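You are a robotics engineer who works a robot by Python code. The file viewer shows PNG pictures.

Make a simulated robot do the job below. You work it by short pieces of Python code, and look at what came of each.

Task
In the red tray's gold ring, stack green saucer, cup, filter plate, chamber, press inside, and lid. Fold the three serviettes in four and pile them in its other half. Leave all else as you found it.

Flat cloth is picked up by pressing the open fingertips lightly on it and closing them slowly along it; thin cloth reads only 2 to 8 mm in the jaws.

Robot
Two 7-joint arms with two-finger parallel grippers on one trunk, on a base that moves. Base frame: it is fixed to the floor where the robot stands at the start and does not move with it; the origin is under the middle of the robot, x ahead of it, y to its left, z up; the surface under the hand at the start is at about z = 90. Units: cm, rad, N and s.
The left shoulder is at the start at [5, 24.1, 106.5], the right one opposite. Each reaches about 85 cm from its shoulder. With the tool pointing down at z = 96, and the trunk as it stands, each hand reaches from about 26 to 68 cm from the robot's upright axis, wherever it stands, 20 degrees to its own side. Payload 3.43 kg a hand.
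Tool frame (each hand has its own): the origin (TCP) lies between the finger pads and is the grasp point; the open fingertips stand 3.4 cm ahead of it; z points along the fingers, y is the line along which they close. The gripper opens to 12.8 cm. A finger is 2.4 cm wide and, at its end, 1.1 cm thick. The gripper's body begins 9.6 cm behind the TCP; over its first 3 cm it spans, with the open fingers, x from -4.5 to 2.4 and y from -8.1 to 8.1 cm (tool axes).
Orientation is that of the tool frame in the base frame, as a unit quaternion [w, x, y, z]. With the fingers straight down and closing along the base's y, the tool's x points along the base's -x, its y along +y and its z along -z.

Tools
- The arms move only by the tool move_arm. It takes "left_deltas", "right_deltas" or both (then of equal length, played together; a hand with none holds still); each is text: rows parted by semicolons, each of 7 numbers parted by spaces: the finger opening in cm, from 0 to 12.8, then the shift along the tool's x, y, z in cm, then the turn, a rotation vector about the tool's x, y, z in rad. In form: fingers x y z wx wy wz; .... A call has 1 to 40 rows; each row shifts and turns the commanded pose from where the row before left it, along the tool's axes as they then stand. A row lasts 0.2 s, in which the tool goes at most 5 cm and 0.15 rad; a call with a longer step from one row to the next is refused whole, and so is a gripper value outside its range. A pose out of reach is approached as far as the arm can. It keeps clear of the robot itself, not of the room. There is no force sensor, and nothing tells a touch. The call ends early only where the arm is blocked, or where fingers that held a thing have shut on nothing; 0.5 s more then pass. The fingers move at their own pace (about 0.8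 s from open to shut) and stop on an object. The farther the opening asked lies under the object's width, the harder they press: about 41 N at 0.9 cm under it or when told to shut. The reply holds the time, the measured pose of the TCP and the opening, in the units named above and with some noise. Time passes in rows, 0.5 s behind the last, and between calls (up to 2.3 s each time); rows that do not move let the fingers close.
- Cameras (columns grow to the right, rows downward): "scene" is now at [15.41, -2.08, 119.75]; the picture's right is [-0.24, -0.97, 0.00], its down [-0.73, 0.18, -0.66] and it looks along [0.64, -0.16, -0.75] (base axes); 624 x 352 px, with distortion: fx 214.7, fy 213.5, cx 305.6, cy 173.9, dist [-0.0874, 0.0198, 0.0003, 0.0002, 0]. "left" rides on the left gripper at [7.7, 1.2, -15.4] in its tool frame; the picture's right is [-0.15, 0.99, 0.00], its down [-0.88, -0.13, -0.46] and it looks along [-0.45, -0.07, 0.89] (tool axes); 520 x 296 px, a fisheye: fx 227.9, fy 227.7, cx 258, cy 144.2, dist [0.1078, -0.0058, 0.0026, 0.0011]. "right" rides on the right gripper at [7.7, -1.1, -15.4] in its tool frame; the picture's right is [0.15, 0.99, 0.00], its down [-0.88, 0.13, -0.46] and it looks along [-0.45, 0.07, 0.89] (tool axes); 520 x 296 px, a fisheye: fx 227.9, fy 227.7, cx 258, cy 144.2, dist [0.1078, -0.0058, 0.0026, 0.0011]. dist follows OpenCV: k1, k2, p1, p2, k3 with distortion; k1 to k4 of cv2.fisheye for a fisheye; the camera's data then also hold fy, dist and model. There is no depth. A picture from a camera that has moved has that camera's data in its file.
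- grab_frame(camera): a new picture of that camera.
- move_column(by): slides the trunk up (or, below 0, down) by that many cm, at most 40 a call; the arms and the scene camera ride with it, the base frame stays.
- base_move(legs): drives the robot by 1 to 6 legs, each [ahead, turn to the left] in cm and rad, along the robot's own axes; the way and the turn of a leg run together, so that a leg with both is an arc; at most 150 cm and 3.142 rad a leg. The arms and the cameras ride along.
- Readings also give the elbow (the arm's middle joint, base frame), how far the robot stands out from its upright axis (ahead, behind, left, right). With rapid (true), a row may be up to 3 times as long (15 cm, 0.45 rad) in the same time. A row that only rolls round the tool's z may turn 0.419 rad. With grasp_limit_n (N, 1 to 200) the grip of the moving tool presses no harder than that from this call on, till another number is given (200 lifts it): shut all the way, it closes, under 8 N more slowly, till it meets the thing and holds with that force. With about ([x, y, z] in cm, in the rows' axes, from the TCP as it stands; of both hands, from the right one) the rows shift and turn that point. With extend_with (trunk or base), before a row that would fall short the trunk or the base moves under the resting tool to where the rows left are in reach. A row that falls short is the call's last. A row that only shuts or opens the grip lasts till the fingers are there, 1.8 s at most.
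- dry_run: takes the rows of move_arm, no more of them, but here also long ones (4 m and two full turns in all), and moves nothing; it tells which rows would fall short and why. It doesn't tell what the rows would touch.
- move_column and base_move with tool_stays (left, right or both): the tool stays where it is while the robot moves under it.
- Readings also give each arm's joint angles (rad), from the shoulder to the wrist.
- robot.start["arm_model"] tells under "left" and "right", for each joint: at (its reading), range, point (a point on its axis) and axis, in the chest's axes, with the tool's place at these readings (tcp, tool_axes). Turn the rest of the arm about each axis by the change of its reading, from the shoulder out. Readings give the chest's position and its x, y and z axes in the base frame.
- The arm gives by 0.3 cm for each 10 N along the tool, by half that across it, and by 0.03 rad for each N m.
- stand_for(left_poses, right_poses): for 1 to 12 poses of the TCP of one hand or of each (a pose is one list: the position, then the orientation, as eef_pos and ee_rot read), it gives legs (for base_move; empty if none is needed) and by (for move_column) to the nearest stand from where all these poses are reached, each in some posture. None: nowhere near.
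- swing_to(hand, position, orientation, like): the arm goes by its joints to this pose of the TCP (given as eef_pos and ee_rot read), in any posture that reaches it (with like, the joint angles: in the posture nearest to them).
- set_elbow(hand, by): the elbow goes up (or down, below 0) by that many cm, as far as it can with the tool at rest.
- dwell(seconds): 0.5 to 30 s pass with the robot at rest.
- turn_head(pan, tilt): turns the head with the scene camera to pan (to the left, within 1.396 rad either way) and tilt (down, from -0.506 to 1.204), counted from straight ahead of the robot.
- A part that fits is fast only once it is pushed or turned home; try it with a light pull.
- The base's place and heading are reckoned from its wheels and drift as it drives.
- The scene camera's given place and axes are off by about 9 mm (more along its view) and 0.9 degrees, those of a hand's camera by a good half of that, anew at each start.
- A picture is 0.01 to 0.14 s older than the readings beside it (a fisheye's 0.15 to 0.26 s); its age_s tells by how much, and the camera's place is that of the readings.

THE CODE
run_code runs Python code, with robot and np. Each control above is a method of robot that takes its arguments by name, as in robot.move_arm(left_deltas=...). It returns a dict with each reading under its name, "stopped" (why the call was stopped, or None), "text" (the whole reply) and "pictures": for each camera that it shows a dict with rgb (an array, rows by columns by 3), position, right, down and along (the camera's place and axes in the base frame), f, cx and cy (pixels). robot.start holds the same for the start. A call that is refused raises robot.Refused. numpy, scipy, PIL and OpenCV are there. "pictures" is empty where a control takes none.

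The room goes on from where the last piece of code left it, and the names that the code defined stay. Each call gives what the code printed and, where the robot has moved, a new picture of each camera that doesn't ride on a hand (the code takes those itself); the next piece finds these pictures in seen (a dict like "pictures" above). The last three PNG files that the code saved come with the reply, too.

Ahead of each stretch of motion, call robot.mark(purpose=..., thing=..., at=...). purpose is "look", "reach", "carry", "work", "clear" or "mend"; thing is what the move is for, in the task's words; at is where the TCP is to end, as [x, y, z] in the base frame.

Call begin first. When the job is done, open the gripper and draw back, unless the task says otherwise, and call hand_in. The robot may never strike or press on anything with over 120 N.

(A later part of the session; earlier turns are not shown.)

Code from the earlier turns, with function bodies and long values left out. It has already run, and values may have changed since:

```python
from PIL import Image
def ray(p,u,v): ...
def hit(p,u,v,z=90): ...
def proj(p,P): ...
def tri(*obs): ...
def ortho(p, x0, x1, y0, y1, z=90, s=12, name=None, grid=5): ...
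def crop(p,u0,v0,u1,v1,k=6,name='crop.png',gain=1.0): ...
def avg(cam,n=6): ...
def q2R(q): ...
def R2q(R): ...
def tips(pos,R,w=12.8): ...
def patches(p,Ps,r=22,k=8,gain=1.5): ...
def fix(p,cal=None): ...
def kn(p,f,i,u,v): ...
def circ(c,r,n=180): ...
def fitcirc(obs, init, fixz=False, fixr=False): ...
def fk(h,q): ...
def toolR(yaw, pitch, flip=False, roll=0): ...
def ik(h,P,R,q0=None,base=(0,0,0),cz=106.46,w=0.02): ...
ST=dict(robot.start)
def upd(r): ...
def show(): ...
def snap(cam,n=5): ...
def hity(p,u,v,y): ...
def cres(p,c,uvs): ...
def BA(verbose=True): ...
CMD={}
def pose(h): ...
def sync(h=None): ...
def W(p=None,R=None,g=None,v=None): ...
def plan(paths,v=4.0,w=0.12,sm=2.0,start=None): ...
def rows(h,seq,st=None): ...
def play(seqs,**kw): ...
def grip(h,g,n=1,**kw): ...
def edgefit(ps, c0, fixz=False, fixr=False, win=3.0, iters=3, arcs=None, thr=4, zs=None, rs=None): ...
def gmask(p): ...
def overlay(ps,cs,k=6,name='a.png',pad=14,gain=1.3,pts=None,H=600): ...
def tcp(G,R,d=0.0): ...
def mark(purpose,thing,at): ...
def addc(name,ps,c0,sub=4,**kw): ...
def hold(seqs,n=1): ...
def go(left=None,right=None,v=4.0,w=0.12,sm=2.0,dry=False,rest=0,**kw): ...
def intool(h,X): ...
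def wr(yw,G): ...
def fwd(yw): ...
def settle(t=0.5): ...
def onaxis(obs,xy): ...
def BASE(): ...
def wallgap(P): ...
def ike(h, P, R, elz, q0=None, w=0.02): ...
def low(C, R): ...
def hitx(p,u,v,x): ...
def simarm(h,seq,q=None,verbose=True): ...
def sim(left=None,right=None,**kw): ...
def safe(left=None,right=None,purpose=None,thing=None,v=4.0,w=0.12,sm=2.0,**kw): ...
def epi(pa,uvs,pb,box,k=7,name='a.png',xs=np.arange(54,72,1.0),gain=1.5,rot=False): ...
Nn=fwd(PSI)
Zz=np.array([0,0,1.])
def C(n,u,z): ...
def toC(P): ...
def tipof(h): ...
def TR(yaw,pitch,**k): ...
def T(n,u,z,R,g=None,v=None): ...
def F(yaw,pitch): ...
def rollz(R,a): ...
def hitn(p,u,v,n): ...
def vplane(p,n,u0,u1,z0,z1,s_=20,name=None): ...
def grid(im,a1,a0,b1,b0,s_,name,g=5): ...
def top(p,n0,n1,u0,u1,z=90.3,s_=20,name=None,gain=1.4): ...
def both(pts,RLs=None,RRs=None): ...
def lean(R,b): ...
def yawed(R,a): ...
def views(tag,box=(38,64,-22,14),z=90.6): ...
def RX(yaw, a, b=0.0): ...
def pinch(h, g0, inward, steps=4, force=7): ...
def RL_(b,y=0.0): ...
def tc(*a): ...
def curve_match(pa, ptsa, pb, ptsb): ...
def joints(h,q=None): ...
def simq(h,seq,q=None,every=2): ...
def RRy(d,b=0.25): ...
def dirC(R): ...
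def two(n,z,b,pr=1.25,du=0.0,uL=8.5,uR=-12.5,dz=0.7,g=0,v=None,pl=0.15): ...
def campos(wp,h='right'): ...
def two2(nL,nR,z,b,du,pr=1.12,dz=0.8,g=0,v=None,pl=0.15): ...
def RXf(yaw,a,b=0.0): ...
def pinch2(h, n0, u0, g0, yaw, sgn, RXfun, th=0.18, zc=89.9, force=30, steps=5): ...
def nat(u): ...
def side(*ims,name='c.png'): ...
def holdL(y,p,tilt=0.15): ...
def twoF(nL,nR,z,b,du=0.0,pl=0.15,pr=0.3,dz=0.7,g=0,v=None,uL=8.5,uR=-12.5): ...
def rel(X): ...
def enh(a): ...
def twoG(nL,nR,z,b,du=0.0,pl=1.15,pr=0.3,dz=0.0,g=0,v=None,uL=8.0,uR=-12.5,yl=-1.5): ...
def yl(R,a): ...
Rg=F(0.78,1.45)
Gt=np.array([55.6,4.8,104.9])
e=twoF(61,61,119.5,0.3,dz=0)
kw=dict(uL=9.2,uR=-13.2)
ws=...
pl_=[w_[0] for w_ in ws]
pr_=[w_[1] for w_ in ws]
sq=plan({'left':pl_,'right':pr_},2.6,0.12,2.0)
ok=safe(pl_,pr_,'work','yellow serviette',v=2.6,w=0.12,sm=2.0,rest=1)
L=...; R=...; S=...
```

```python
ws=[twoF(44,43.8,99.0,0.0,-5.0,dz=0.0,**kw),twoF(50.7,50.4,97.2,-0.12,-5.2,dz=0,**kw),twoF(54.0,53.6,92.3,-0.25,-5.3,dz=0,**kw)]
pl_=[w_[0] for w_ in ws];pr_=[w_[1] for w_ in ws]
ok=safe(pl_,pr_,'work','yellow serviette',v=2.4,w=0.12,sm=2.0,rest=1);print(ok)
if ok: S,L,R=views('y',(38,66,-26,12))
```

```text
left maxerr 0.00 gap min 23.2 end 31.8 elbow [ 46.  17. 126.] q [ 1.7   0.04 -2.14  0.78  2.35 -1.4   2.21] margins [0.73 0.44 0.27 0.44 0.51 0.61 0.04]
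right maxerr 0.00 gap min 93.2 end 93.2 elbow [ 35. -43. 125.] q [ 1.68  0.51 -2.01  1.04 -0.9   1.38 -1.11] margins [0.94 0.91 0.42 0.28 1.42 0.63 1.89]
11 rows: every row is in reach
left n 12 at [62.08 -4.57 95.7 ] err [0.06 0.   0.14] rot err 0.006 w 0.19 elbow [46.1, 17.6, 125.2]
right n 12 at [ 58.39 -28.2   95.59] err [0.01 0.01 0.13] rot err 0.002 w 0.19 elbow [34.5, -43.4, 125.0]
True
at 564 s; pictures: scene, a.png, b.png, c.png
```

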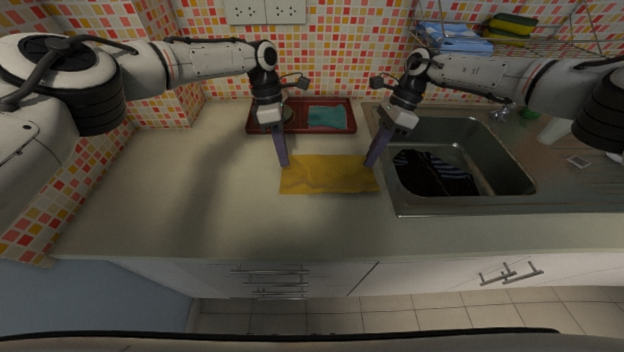

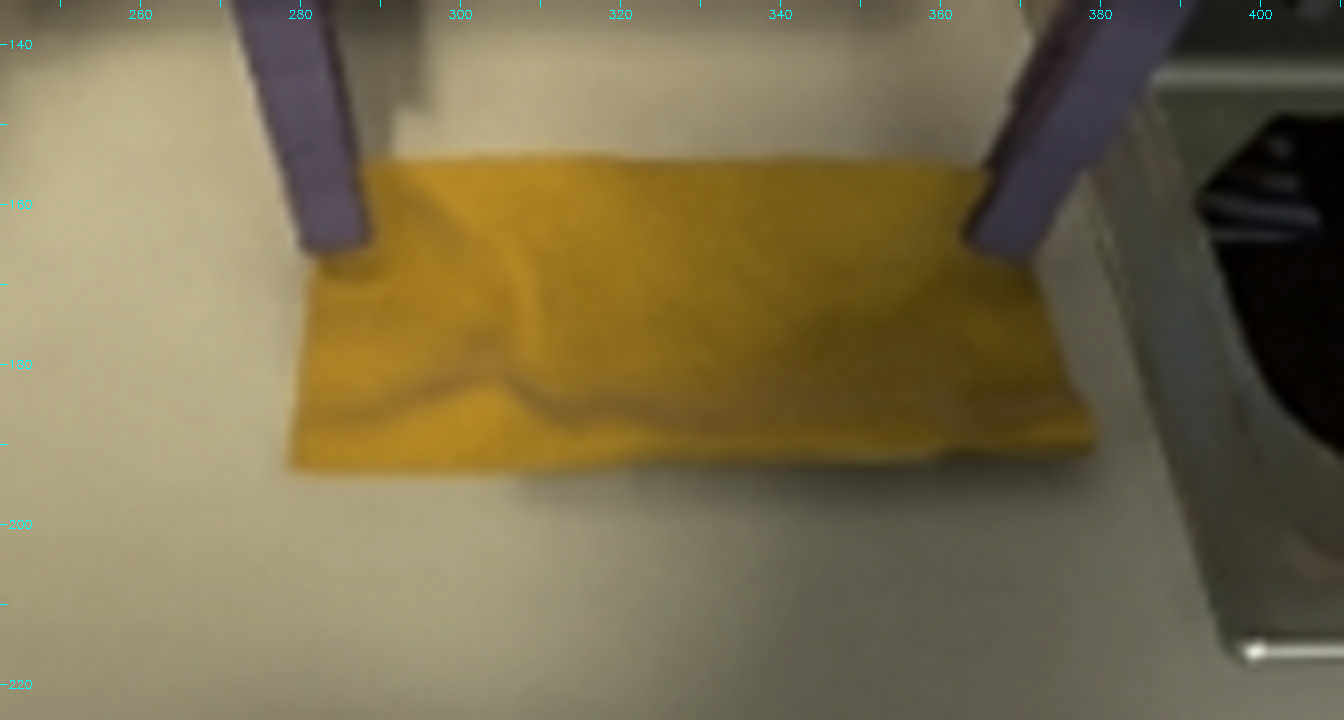

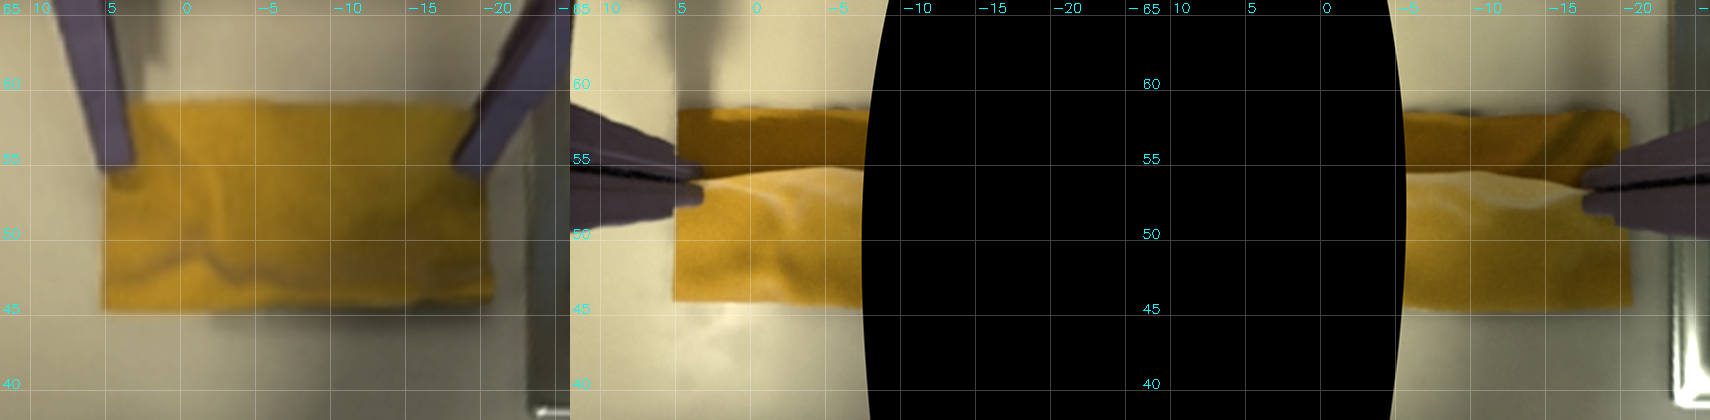

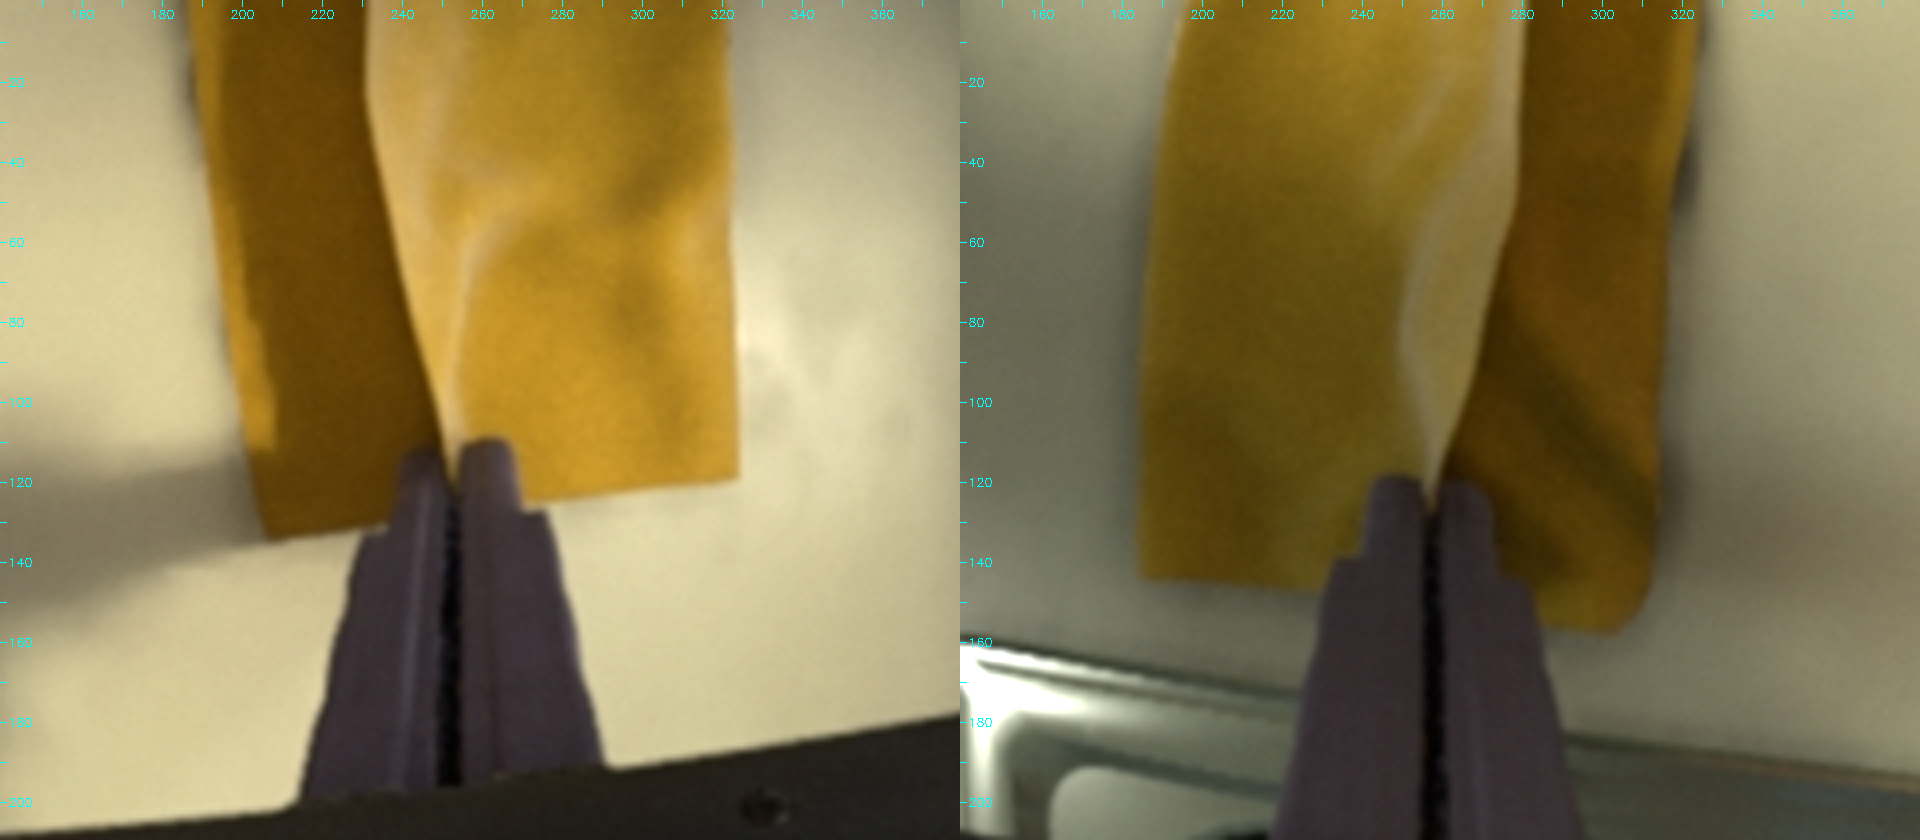

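```python
e1=twoF(55.8,55.5,93.0,-0.25,-5.3,dz=0,g=2.0,**kw);e2=twoF(57.5,57.2,97.5,-0.18,-5.3,dz=0,g=2.0,**kw)
RLp=F(-1.57,0.2)
pl_=[e1[0],e2[0],T(52,-6,98.5,F(-1.57,0.2),4.0),T(46.6,-15.8,95.5,RLp,4.0)]
pr_=[e1[1],e2[1],T(55,-26,100,F(1.55,0.8),4.0),T(52.5,-29,98,F(1.55,1.25),4.0)]
sq=plan({'left':pl_,'right':pr_},3.5,0.13,2.0)
print([round(float(np.linalg.norm(campos({'p':a[0],'R':a[1]},'left')-campos({'p':b[0],'R':b[1]},'right'))),1) for a,b in zip(sq['left'],sq['right'])])
ext=[T(46.6,-15.8,90.4,RLp),T(48.4,-15.8,90.4,RLp),T(51.5,-15.5,98.5,lean(RLp,0.1))]
simq('left',plan({'left':pl_+ext},3.5,0.13,2.0)['left'],every=3);r=go(pl_+ext,None,3.5,0.13,2.0,dry=True)
ext=[T(52.5,-17,95,F(1.57,1.35)),T(52,-13.5,98.5,yawed(F(1.57,0.75),0.0)),T(51.8,-7.7,99.8,RX(0,0.2)),T(51.8,-1,97,RX(0,-0.05)),T(51.8,1.5,92.6,RX(0,-0.2))]
simq('right',plan({'right':pr_+ext},3.5,0.13,2.0)['right'],every=3);r=go(None,pr_+ext,3.5,0.13,2.0,dry=True)
```

```text
[10.3, 10.3, 10.8, 12.4, 14.6, 16.8, 18.9, 20.2, 20.9, 21.5, 21.9, 22.0]
0 [ 1.67  0.03 -2.06  0.72  2.27 -1.45  2.2 ] el [ 36.  23. 125.] clear 28.7 err 0.0
3 [ 1.8   0.04 -2.04  0.86  2.26 -1.36  2.3 ] el [ 35.  23. 129.] clear 34.3 err 0.0
6 [ 1.89 -0.03 -2.05  1.16  2.19 -1.12  2.57] el [ 35.  21. 132.] clear 34.2 err 0.0
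9 [ 1.83 -0.23 -2.07  1.1   2.16 -1.04  2.7 ] el [ 34.  15. 130.] clear 30.2 err 0.0
12 [ 1.83 -0.25 -2.07  0.99  2.15 -1.07  2.64] el [ 34.  15. 130.] clear 31.6 err 0.0
14 [ 1.89 -0.24 -2.04  0.98  2.16 -1.1   2.64] el [ 33.  15. 131.] clear 34.8 err 0.0
15 rows: every row is in reach
0 [ 1.67  0.49 -1.99  0.99 -0.91  1.4  -1.12] el [ 33. -37. 125.] clear 27.9 err 0.0
3 [ 1.73  0.61 -1.93  1.02 -0.88  1.39 -1.21] el [ 31. -40. 127.] clear 32.5 err 0.0
6 [ 1.61  0.91 -1.79  1.1  -0.68  1.34 -1.53] el [ 25. -47. 123.] clear 28.9 err 0.0
9 [ 1.34  0.95 -1.66  0.86 -0.34  1.51 -1.87] el [ 24. -48. 118.] clear 19.4 err 0.0
12 [ 1.19  0.88 -1.61  0.92 -0.21  1.42 -1.96] el [ 25. -47. 115.] clear 13.1 err 0.0
15 [ 1.32  0.91 -1.69  1.22 -0.36  1.14 -1.78] el [ 25. -47. 118.] clear 17.3 err 0.0
18 [ 1.65  0.87 -1.87  1.45 -0.71  1.02 -1.35] el [ 26. -47. 124.] clear 27.3 err 0.0
21 [ 1.71  0.76 -1.87  1.41 -0.82  1.13 -1.51] el [ 29. -44. 126.] clear 30.3 err 0.0
24 [ 1.74  0.65 -1.85  1.38 -0.92  1.21 -1.74] el [ 31. -41. 127.] clear 32.5 err 0.0
27 [ 1.78  0.56 -1.85  1.39 -1.03  1.26 -1.95] el [ 32. -39. 128.] clear 34.4 err 0.0
30 [ 1.82  0.48 -1.85  1.43 -1.15  1.28 -2.15] el [ 33. -37. 129.] clear 35.9 err 0.0
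33 [ 1.82  0.14 -1.92  1.26 -1.23  1.36 -2.1 ] el [ 35. -27. 130.] clear 34.3 err 0.0
36 [ 1.72 -0.17 -2.01  0.94 -1.27  1.47 -2.1 ] el [ 35. -17. 126.] clear 29.1 err 0.0
37 rows: right hand would fall short: row 37 (row 37: the arm would meet the other arm; short by 0.8 cm and 0.017 rad; the last pose is in reach with the trunk moved by -20.0 cm; with extend_with the robot looks for a place from which the rows are in reach)
at 564 s; pictures: scene
```

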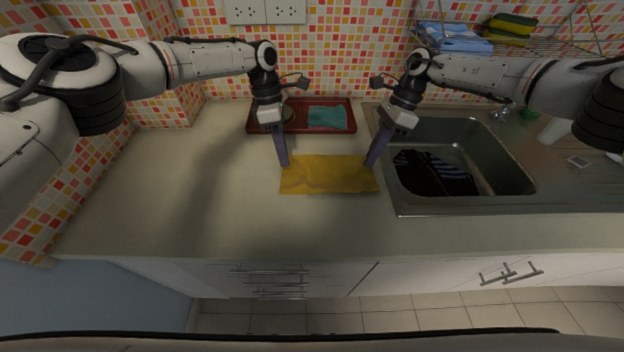

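```python
mark('clear','yellow serviette',e2[0]['p'])
e0=twoF(54.7,54.3,92.4,-0.25,-5.3,dz=0,g=2.0,**kw)
play({'left':[(CMD['left'][0],CMD['left'][1],2.0),(e0[0]['p'],e0[0]['R'],2.0)],'right':[(CMD['right'][0],CMD['right'][1],2.0),(e0[1]['p'],e0[1]['R'],2.0)]})
print(safe(pl_,pr_,'reach','yellow serviette',v=3.5,w=0.13,sm=1.6,rest=1))
S,L,R=views('y',(38,66,-26,12))
```

```text
left n 2 at [62.74 -4.62 95.68] err [0.02 0.05 0.02] rot err 0.007 w 1.98 elbow [46.0, 16.8, 124.7]
right n 2 at [ 59.17 -28.32  95.71] err [ 0.1  -0.02  0.15] rot err 0.001 w 1.98 elbow [35.0, -42.8, 124.8]
left maxerr 0.02 gap min 31.7 end 40.0 elbow [ 43.   9. 131.] q [ 1.86 -0.23 -2.04  1.1   2.18 -1.07  2.71] margins [1.08 0.18 0.51 0.59 0.59 0.51 0.29]
right maxerr 0.03 gap min 91.8 end 102.9 elbow [ 25. -52. 116.] q [ 1.26  0.91 -1.63  0.74 -0.26  1.61 -1.95] margins [1.23 0.87 0.58 0.71 1.95 0.4  1.05]
11 rows: every row is in reach
left n 12 at [ 51.38 -22.9   99.05] err [ 0.1  -0.07  0.22] rot err 0.010 w 3.99 elbow [42.9, 9.3, 130.5]
right n 12 at [ 54.79 -40.58  99.22] err [ 0.01 -0.02  0.15] rot err 0.004 w 3.99 elbow [24.99, -51.8, 116.3]
True
at 568 s; pictures: scene, a.png, b.png, c.png
```

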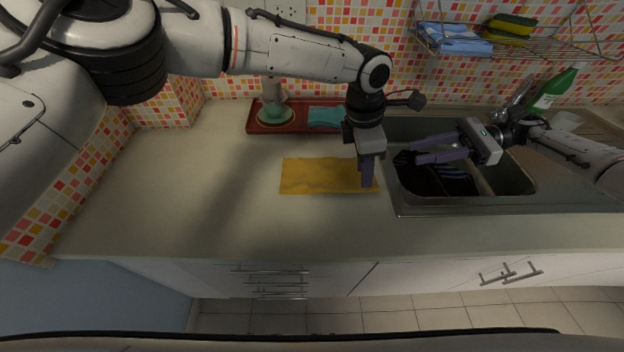

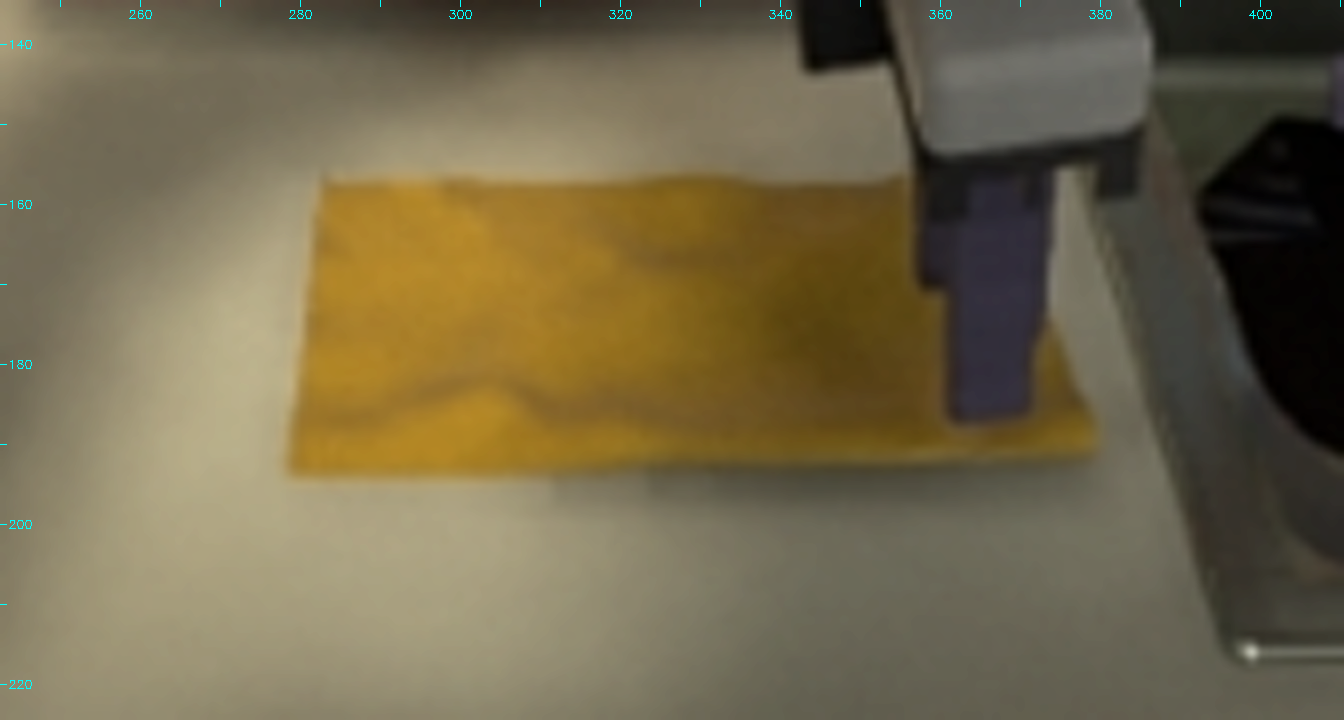

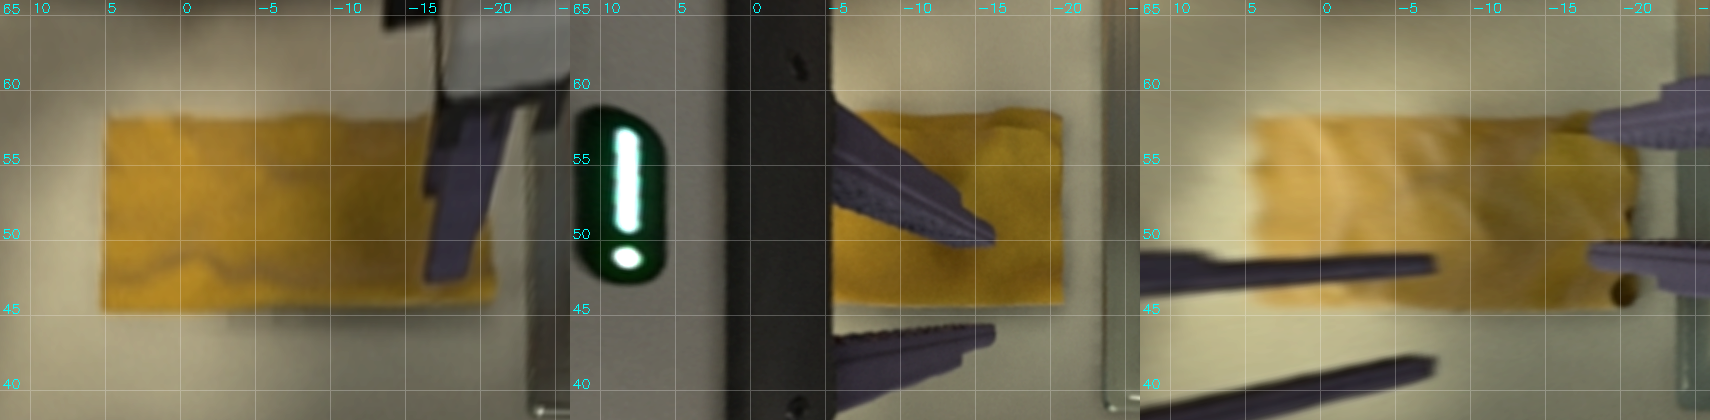

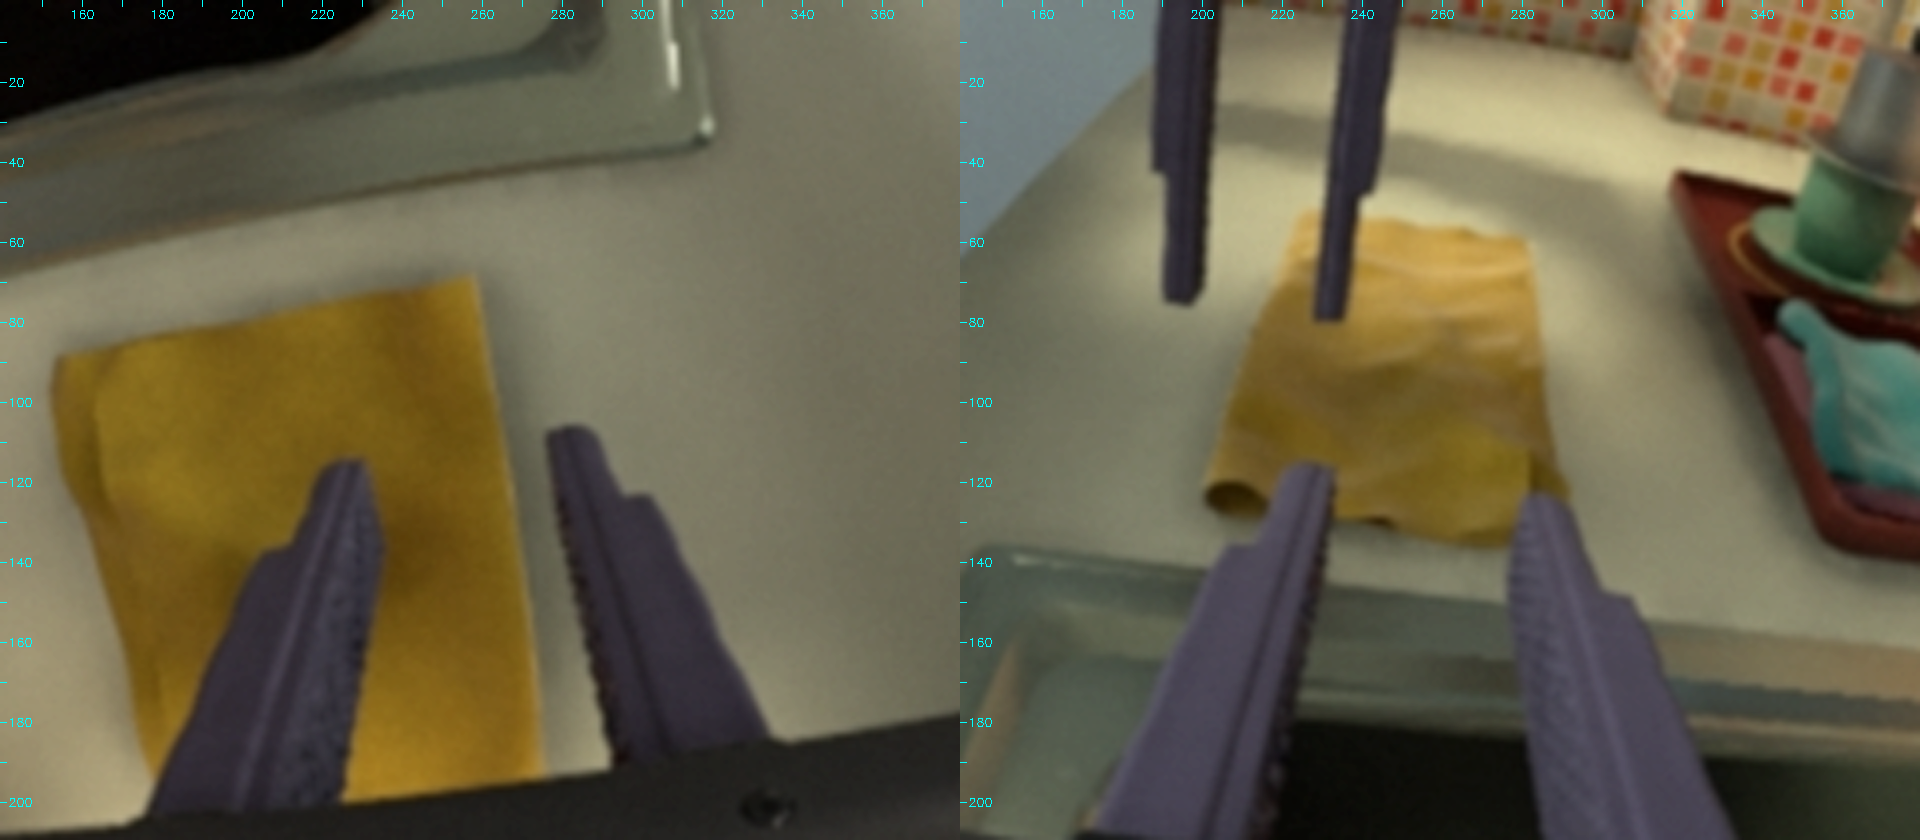

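```python
mark('reach','yellow serviette',tcp(C(46.7,-16.2,90.3),RLp))
go(left=[T(46.7,-16.2,91.4,RLp,3.6,2.0),T(46.7,-16.2,90.28,RLp,3.6,0.8)],sm=1,rest=1)
pinch('left',3.6,Nn,steps=3,force=20)
print(toC(tipof('left')).round(2))
pa=[T(49.2,-16.0,94.3,lean(RLp,0.05),0),T(52.3,-15.6,98.6,lean(RLp,0.1),0)]
print(safe(pa,None,'work','yellow serviette',v=2.0,w=0.1,sm=2.0,rest=2))
S,L,R=snap('scene',8),snap('left',4),snap('right',6)
crop(S,272,130,400,205,11,'a.png',1.5)
side(crop(R,170,10,330,160,6,None,1.6),crop(L,170,20,330,170,6,None,1.5),name='b.png')
```

```text
left n 6 at [ 51.43 -23.34  93.8 ] err [ 0.1  -0.1   0.19] rot err 0.009 w 3.57 elbow [43.0, 8.1, 127.4]
left n 7 at [ 52.98 -23.47  93.84] err [ 0.12 -0.02  0.23] rot err 0.009 w 0.19 elbow [42.9, 7.7, 126.5]
[ 48.35 -16.22  90.51]
left maxerr 0.00 gap min 40.9 end 41.0 elbow [ 42.   8. 131.] q [ 1.87 -0.26 -2.04  0.93  2.15 -1.12  2.61] margins [1.1  0.13 0.48 0.89 0.71 0.89 0.34]
7 rows: every row is in reach
left n 9 at [ 56.78 -23.34 102.15] err [0.15 0.01 0.23] rot err 0.009 w 0.19 elbow [42.4, 8.4, 130.8]
True
at 574 s; pictures: scene, a.png, b.png
```

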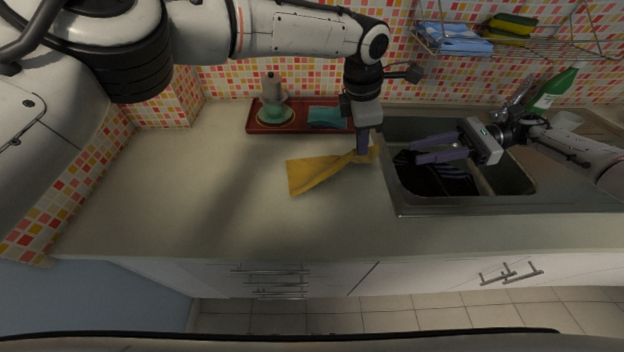

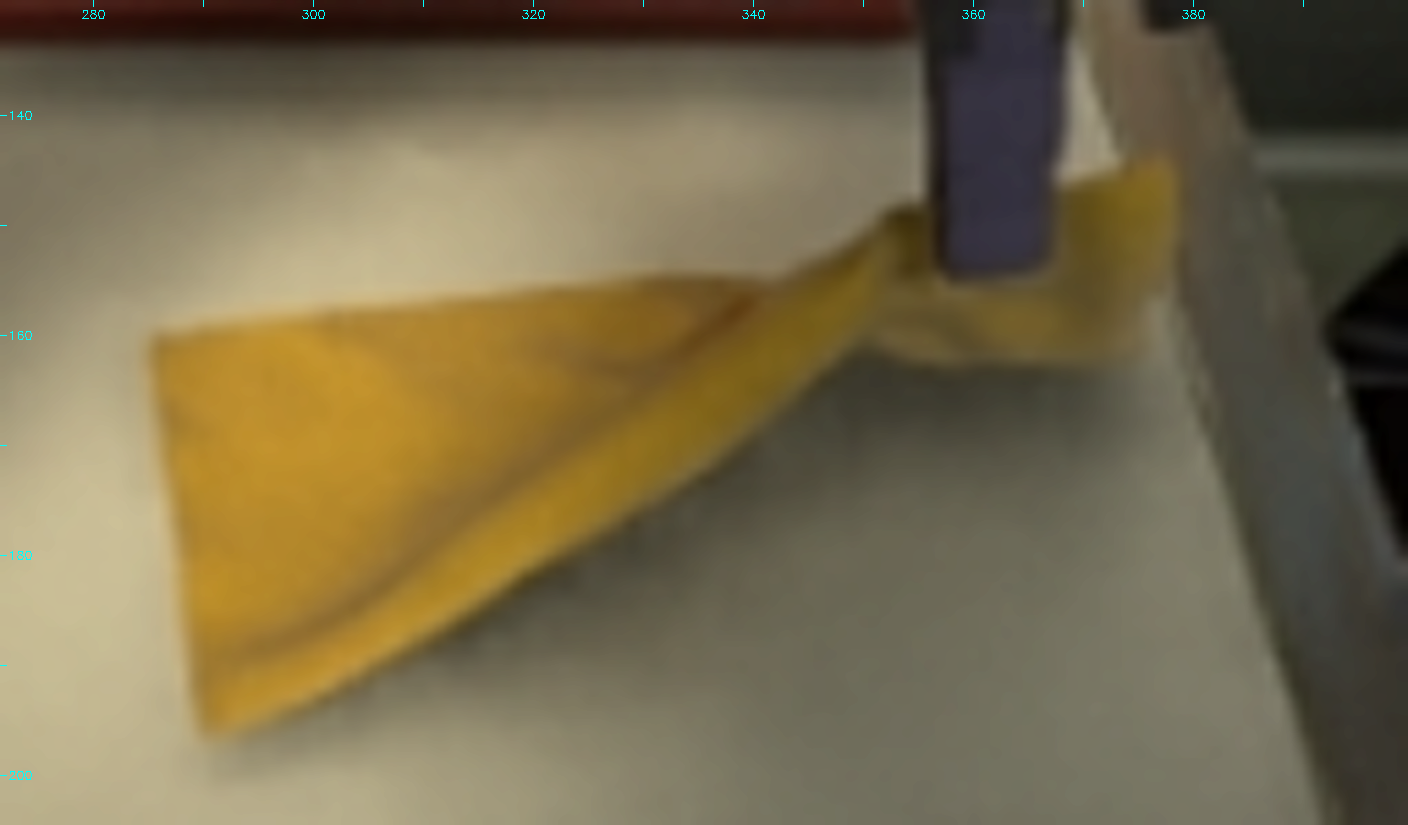

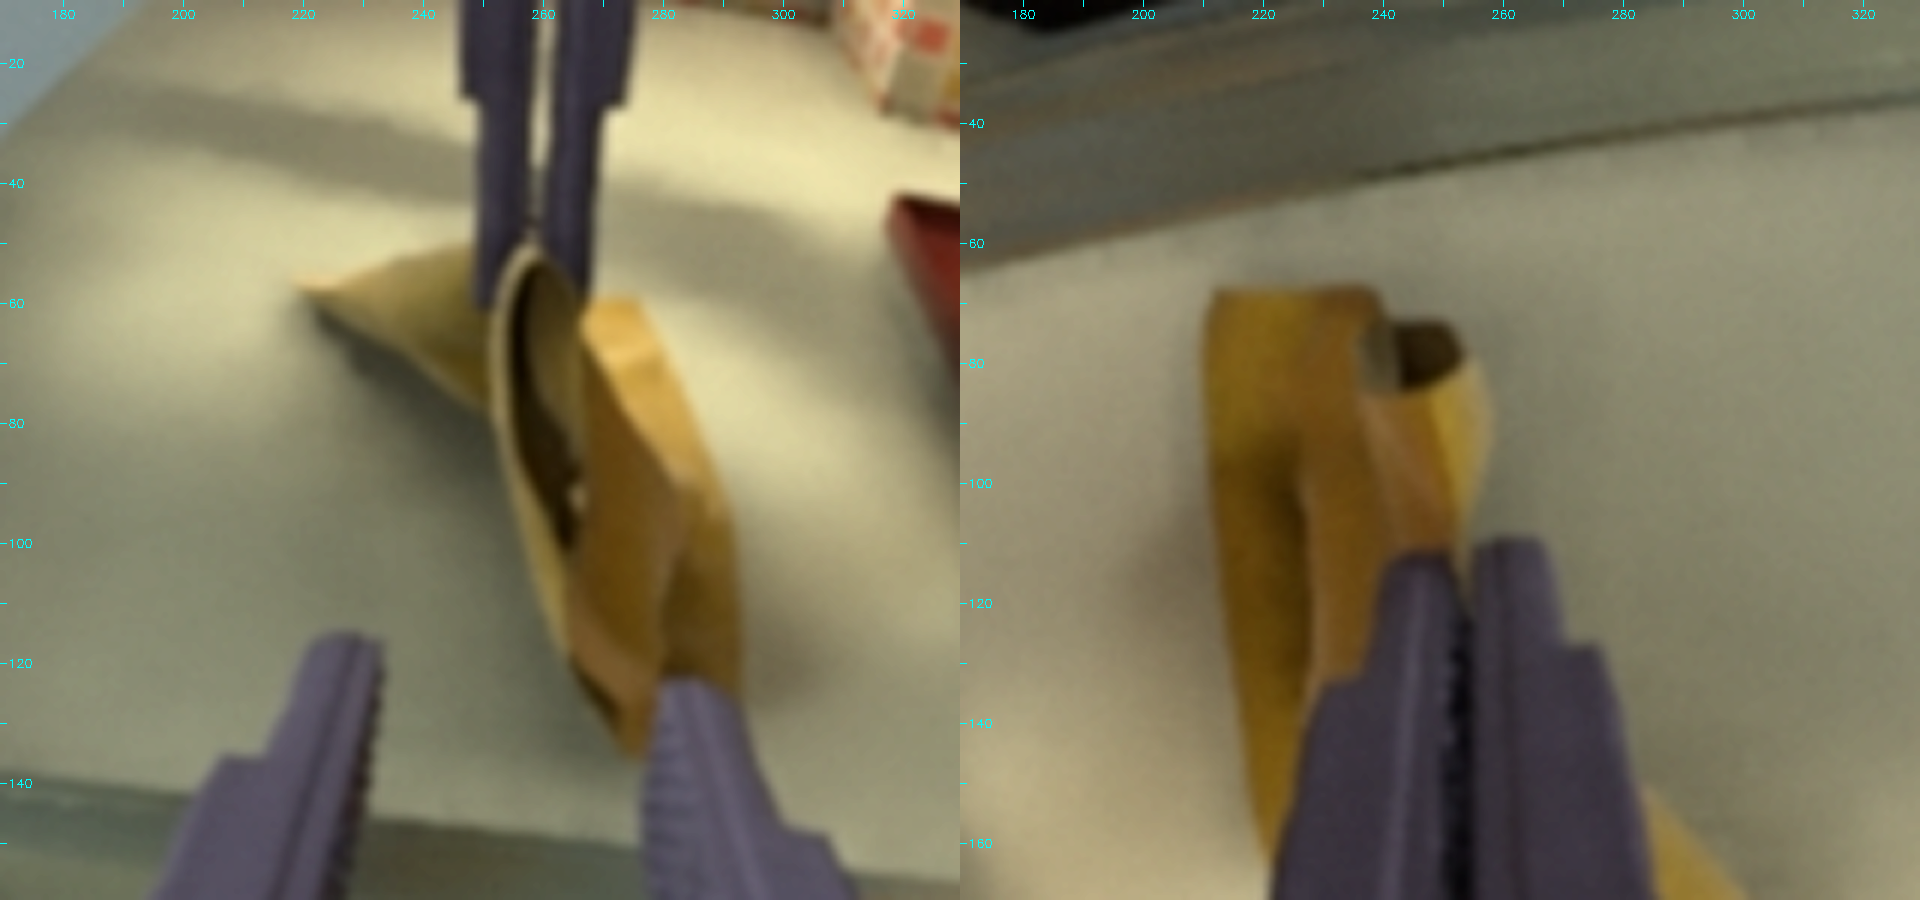

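```python
X,res=tri((R,258,50),(L,247,84),(S,377.5,144));print('K',toC(X).round(1),res)
print('B');curve_match(R,[(252,70),(254,85),(257,100),(263,118)],S,[(378,144),(378.5,150),(377.5,156),(375,161),(372,162.5)])
print('T');curve_match(R,[(266,70),(267,90),(265,105),(264,115),(273,135)],L,[(240,84),(236,78),(240,72),(237,67.5),(212,68)])
for px in [(285,160),(290,196.5),(338,154.5)]: print(px,toC(hit(S,*px,90.4)).round(1))
top(S,38,66,-26,12,90.4,26,'a.png')
```

```text
K [ 52.1 -18.9 101.5] [0.14, 0.2, 0.16]
B
(252, 70) [ 51.6 -19.4  99.1] 0.0 [378. 152.]
(254, 85) [ 52.1 -19.9  97.4] 0.0 [378. 156.]
(257, 100) [ 52.7 -20.1  95.5] 0.01 [376. 159.]
(263, 118) [ 54.  -20.   92.7] 0.06 [372. 162.]
T
(266, 70) [ 53.2 -19.3  99.3] 0.0 [240.  83.]
(267, 90) [ 53.8 -19.4  96.6] 0.0 [239.  83.]
(265, 105) [ 53.8 -20.5  95.1] 0.01 [240.  72.]
(264, 115) [ 54.  -20.6  93.6] 0.1 [240.  72.]
(273, 135) [ 55.5 -21.4  91.1] 0.02 [232.  68.]
(285, 160) [57.2  4.2 90.4]
(290, 196.5) [44.5  2.3 90.4]
(338, 154.5) [ 59.4 -11.4  90.4]
at 574 s; pictures: a.png
```

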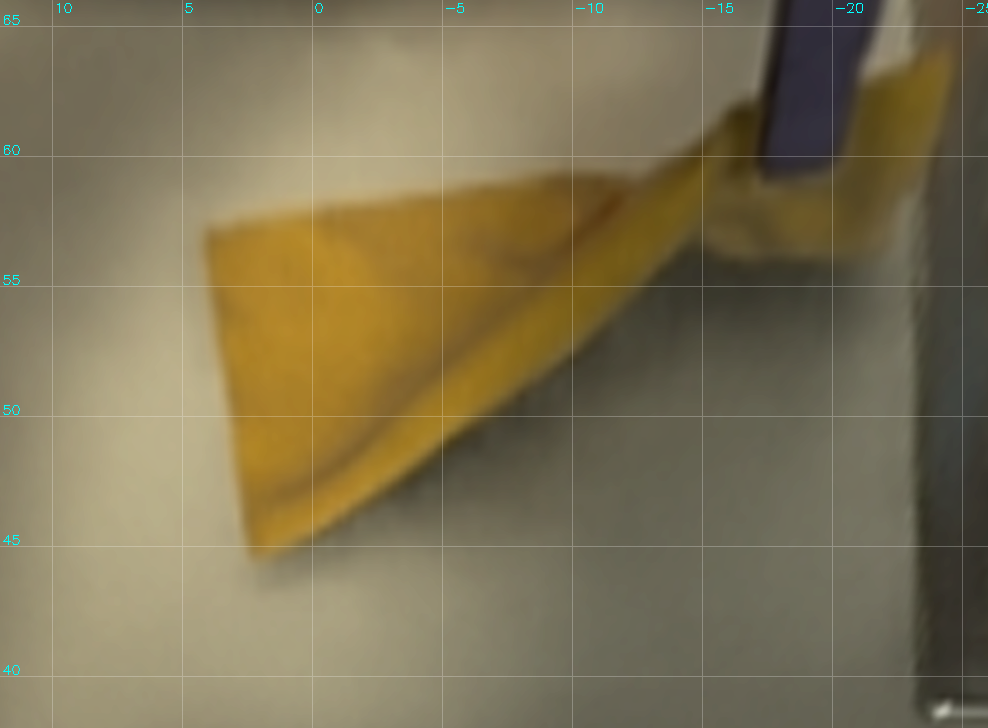

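```python
Rg=lean(F(1.47,1.36),0.13);d=dirC(Rg);print(d,toC(C(0,0,0)+Rg[:,0]).round(2))
Gt=np.array([53.55,-17.65,94.85]);pre=Gt-d*5.5
pa=[T(*pre,Rg,3.8,3.0),T(*Gt,Rg,3.8,1.8)]
simq('right',plan({'right':pa},3,0.12,1.5)['right'],every=3)
ok=safe(None,pa,'reach','yellow serviette',v=3,w=0.12,sm=1.5,rest=0);print(ok)
if ok:
    R0=snap('right',2)
    grip('right',0,2,grasp_limit_n=25)
    S,L,R=snap('scene',6),snap('left',4),snap('right',4)
    crop(S,272,130,400,205,11,'a.png',1.5)
    side(crop(R0,190,30,330,170,5,None,1.6),crop(R,190,30,330,170,5,None,1.6),crop(L,180,20,300,160,5,None,1.5),name='b.png')
```

```text
[ 0.12469252  0.9729013  -0.1947173 ] [-0.11  0.21  0.97]
0 [ 1.22  0.93 -1.57  0.79 -0.27  1.56 -1.96] el [ 24. -48. 116.] clear 15.7 err 0.0
3 [ 1.08  0.94 -1.51  1.03 -0.17  1.29 -2.1 ] el [ 23. -48. 114.] clear 10.8 err 0.0
6 [ 1.07  0.9  -1.51  1.08 -0.17  1.2  -2.1 ] el [ 23. -47. 113.] clear 10.1 err 0.0
right maxerr 0.01 gap min 102.7 end 102.7 elbow [ 24. -52. 113.] q [ 1.07  0.9  -1.51  1.08 -0.17  1.2  -2.1 ] margins [1.75 1.31 1.   0.76 2.59 0.44 0.9 ]
7 rows: every row is in reach
right n 7 at [ 57.01 -29.5   95.63] err [ 0.04 -0.01  0.12] rot err 0.003 w 3.99 elbow [24.0, -51.5, 113.2]
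True
right n 2 at [ 57.   -29.59  95.64] err [ 0.03 -0.1   0.13] rot err 0.004 w 0.23 elbow [23.9, -51.5, 113.2]
at 578 s; pictures: scene, a.png, b.png
```

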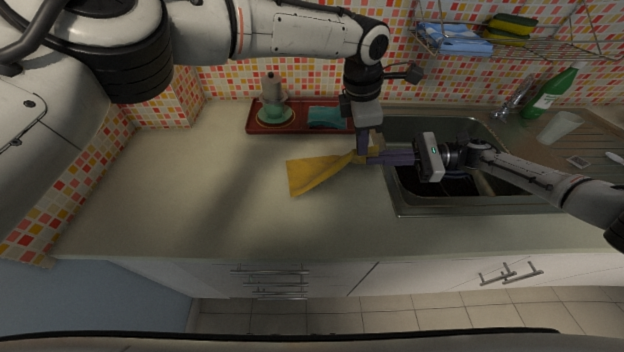

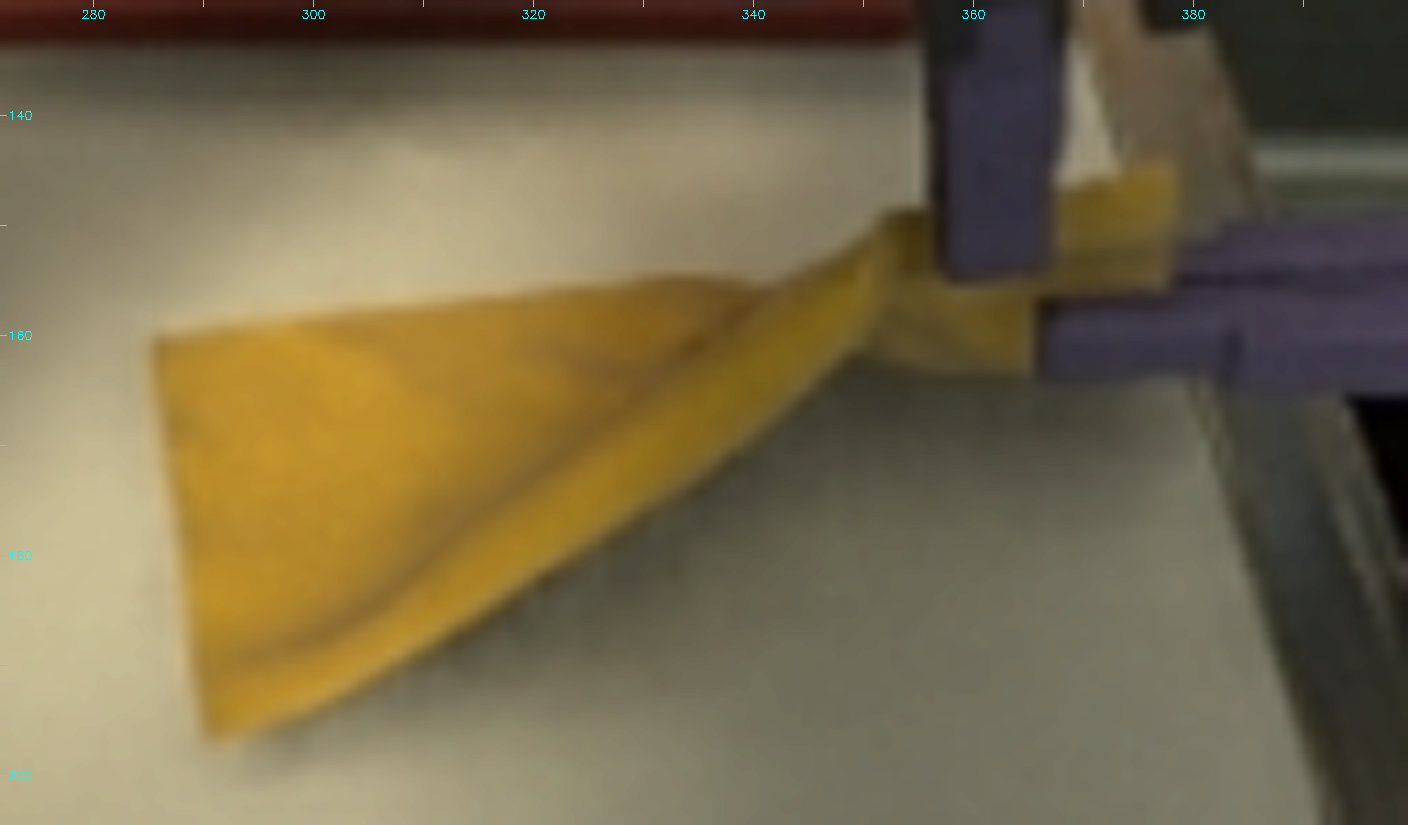

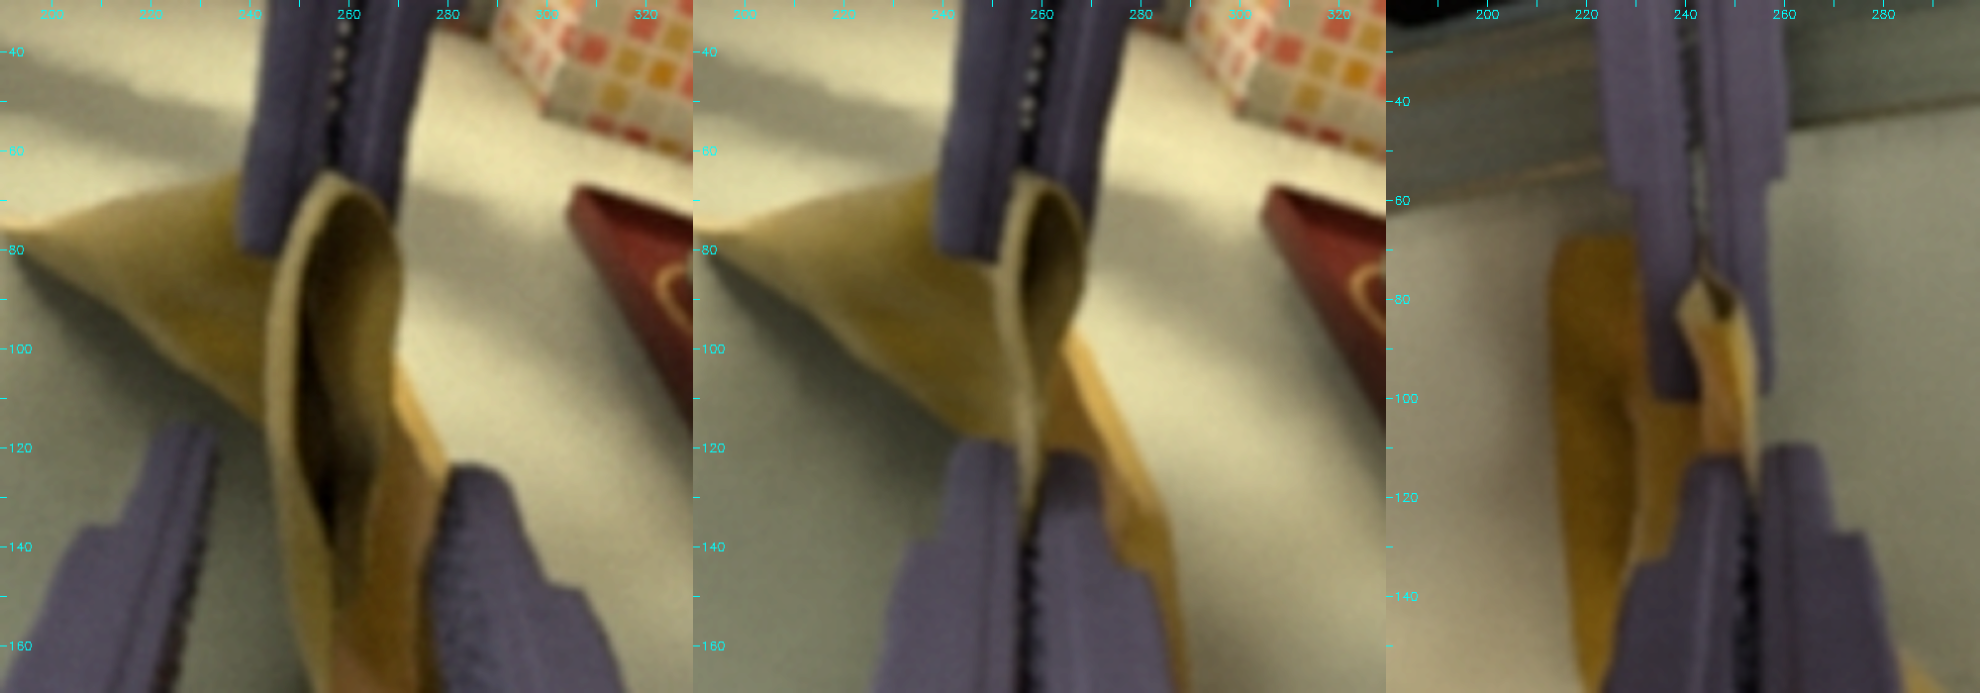

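```python
pl_=[T(52.3,-12.5,104.5,lean(F(-1.57,0.25),0.1),2.4),T(56,2,106,lean(F(-1.5,0.25),0.1),2.4),T(60,16,105,F(-1.4,0.25),2.4),T(62,25,104,F(-1.3,0.25),2.4)]
pr_=[W(CMD['right'][0]+Zz*0.5,CMD['right'][1],0),T(53.8,-15.8,98.0,RX(0.15,0.85),0),T(52.8,-9.5,99.6,RX(0.15,0.25),0),T(51.9,-3.6,97.2,RX(0.15,-0.05),0)]
sq=plan({'left':pl_,'right':pr_},3.5,0.13,2.0)
def mind(a,b):
    A=[a[0]-a[1][:,2]*t for t in np.linspace(-3.4,24,8)]+[a[0]+a[1]@np.array([9,1.2,-15.4])];B=[b[0]-b[1][:,2]*t for t in np.linspace(-3.4,24,8)]+[b[0]+b[1]@np.array([9,-1.1,-15.4])]
    return round(float(min(np.linalg.norm(x-y) for x in A for y in B)),1)
print([mind(a,b) for a,b in zip(sq['left'],sq['right'])])
for h in sq: simq(h,sq[h],every=5)
ok=sim(pl_,pr_,v=3.5,w=0.13,sm=2.0);r=go(pl_,pr_,3.5,0.13,2.0,dry=True)
if ok and 'every row' in r['text']:
    mark('work','yellow serviette',pr_[-1]['p'])
    grip('left',2.4,2)
    go(pl_,pr_,3.5,0.13,2.0,rest=2)
    S,L,R=views('y',(38,66,-22,12))
```

```text
[5.3, 7.6, 9.9, 10.9, 11.4, 11.9, 12.5, 13.2, 13.9, 14.7, 15.5, 16.3, 17.2, 18.1, 19.0, 20.1, 21.5, 23.1, 24.7, 26.4, 27.2, 26.3, 25.5, 25.2]
0 [ 1.89 -0.24 -2.03  0.95  2.17 -1.12  2.6 ] el [ 34.  15. 131.] clear 35.7 err 0.0
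5 [ 2.   -0.01 -1.99  1.16  2.19 -1.12  2.58] el [ 33.  22. 135.] clear 40.9 err 0.0
10 [ 2.02  0.14 -2.01  1.25  2.18 -1.13  2.54] el [ 33.  27. 136.] clear 41.4 err 0.0
15 [ 2.03  0.28 -2.04  1.28  2.18 -1.16  2.46] el [ 33.  31. 136.] clear 41.9 err 0.0
20 [ 1.96  0.48 -2.07  1.05  2.22 -1.33  2.2 ] el [ 32.  37. 133.] clear 40.9 err 0.0
23 [ 1.93  0.54 -2.09  0.94  2.22 -1.36  2.12] el [ 31.  39. 132.] clear 40.2 err 0.0
0 [ 1.08  0.9  -1.52  1.08 -0.16  1.2  -2.1 ] el [ 23. -47. 113.] clear 10.2 err 0.0
5 [ 1.16  0.83 -1.51  0.99 -0.31  1.33 -2.34] el [ 25. -46. 114.] clear 13.5 err 0.0
10 [ 1.29  0.76 -1.5   0.97 -0.56  1.41 -2.75] el [ 28. -44. 116.] clear 19.8 err 0.0
15 [ 1.19  0.72 -1.08  1.18 -1.15  1.49 -2.9 ] el [ 28. -43. 115.] clear 24.7 err 0.0
20 [ 1.49  0.43 -1.36  1.38 -1.56  1.61 -2.35] el [ 34. -35. 121.] clear 30.9 err 0.0
23 [ 1.54  0.18 -1.48  1.26 -1.66  1.68 -2.21] el [ 36. -28. 122.] clear 32.1 err 0.0
left maxerr 0.02 gap min 16.8 end 16.8 elbow [ 43.  33. 132.] q [ 1.93  0.54 -2.09  0.94  2.22 -1.36  2.12] margins [0.93 0.17 0.48 0.91 0.64 0.64 0.4 ]
right maxerr 0.03 gap min 83.2 end 83.2 elbow [ 39. -34. 122.] q [ 1.54  0.18 -1.48  1.26 -1.66  1.68 -2.21] margins [1.43 0.58 1.05 0.92 1.2  0.32 0.09]
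24 rows: every row is in reach
left n 2 at [ 56.75 -23.36 102.12] err [ 0.12 -0.01  0.2 ] rot err 0.009 w 2.39 elbow [42.4, 8.4, 130.8]
left n 26 at [ 71.83  15.84 107.17] err [ 0.04  0.13 -0.12] rot err 0.008 w 2.39 elbow [43.2, 32.7, 131.2]
right n 26 at [ 58.1  -12.09 100.68] err [ 0.03 -0.14  0.08] rot err 0.003 w 0.23 elbow [38.6, -33.5, 127.6]
at 584 s; pictures: scene, a.png, b.png, c.png
```

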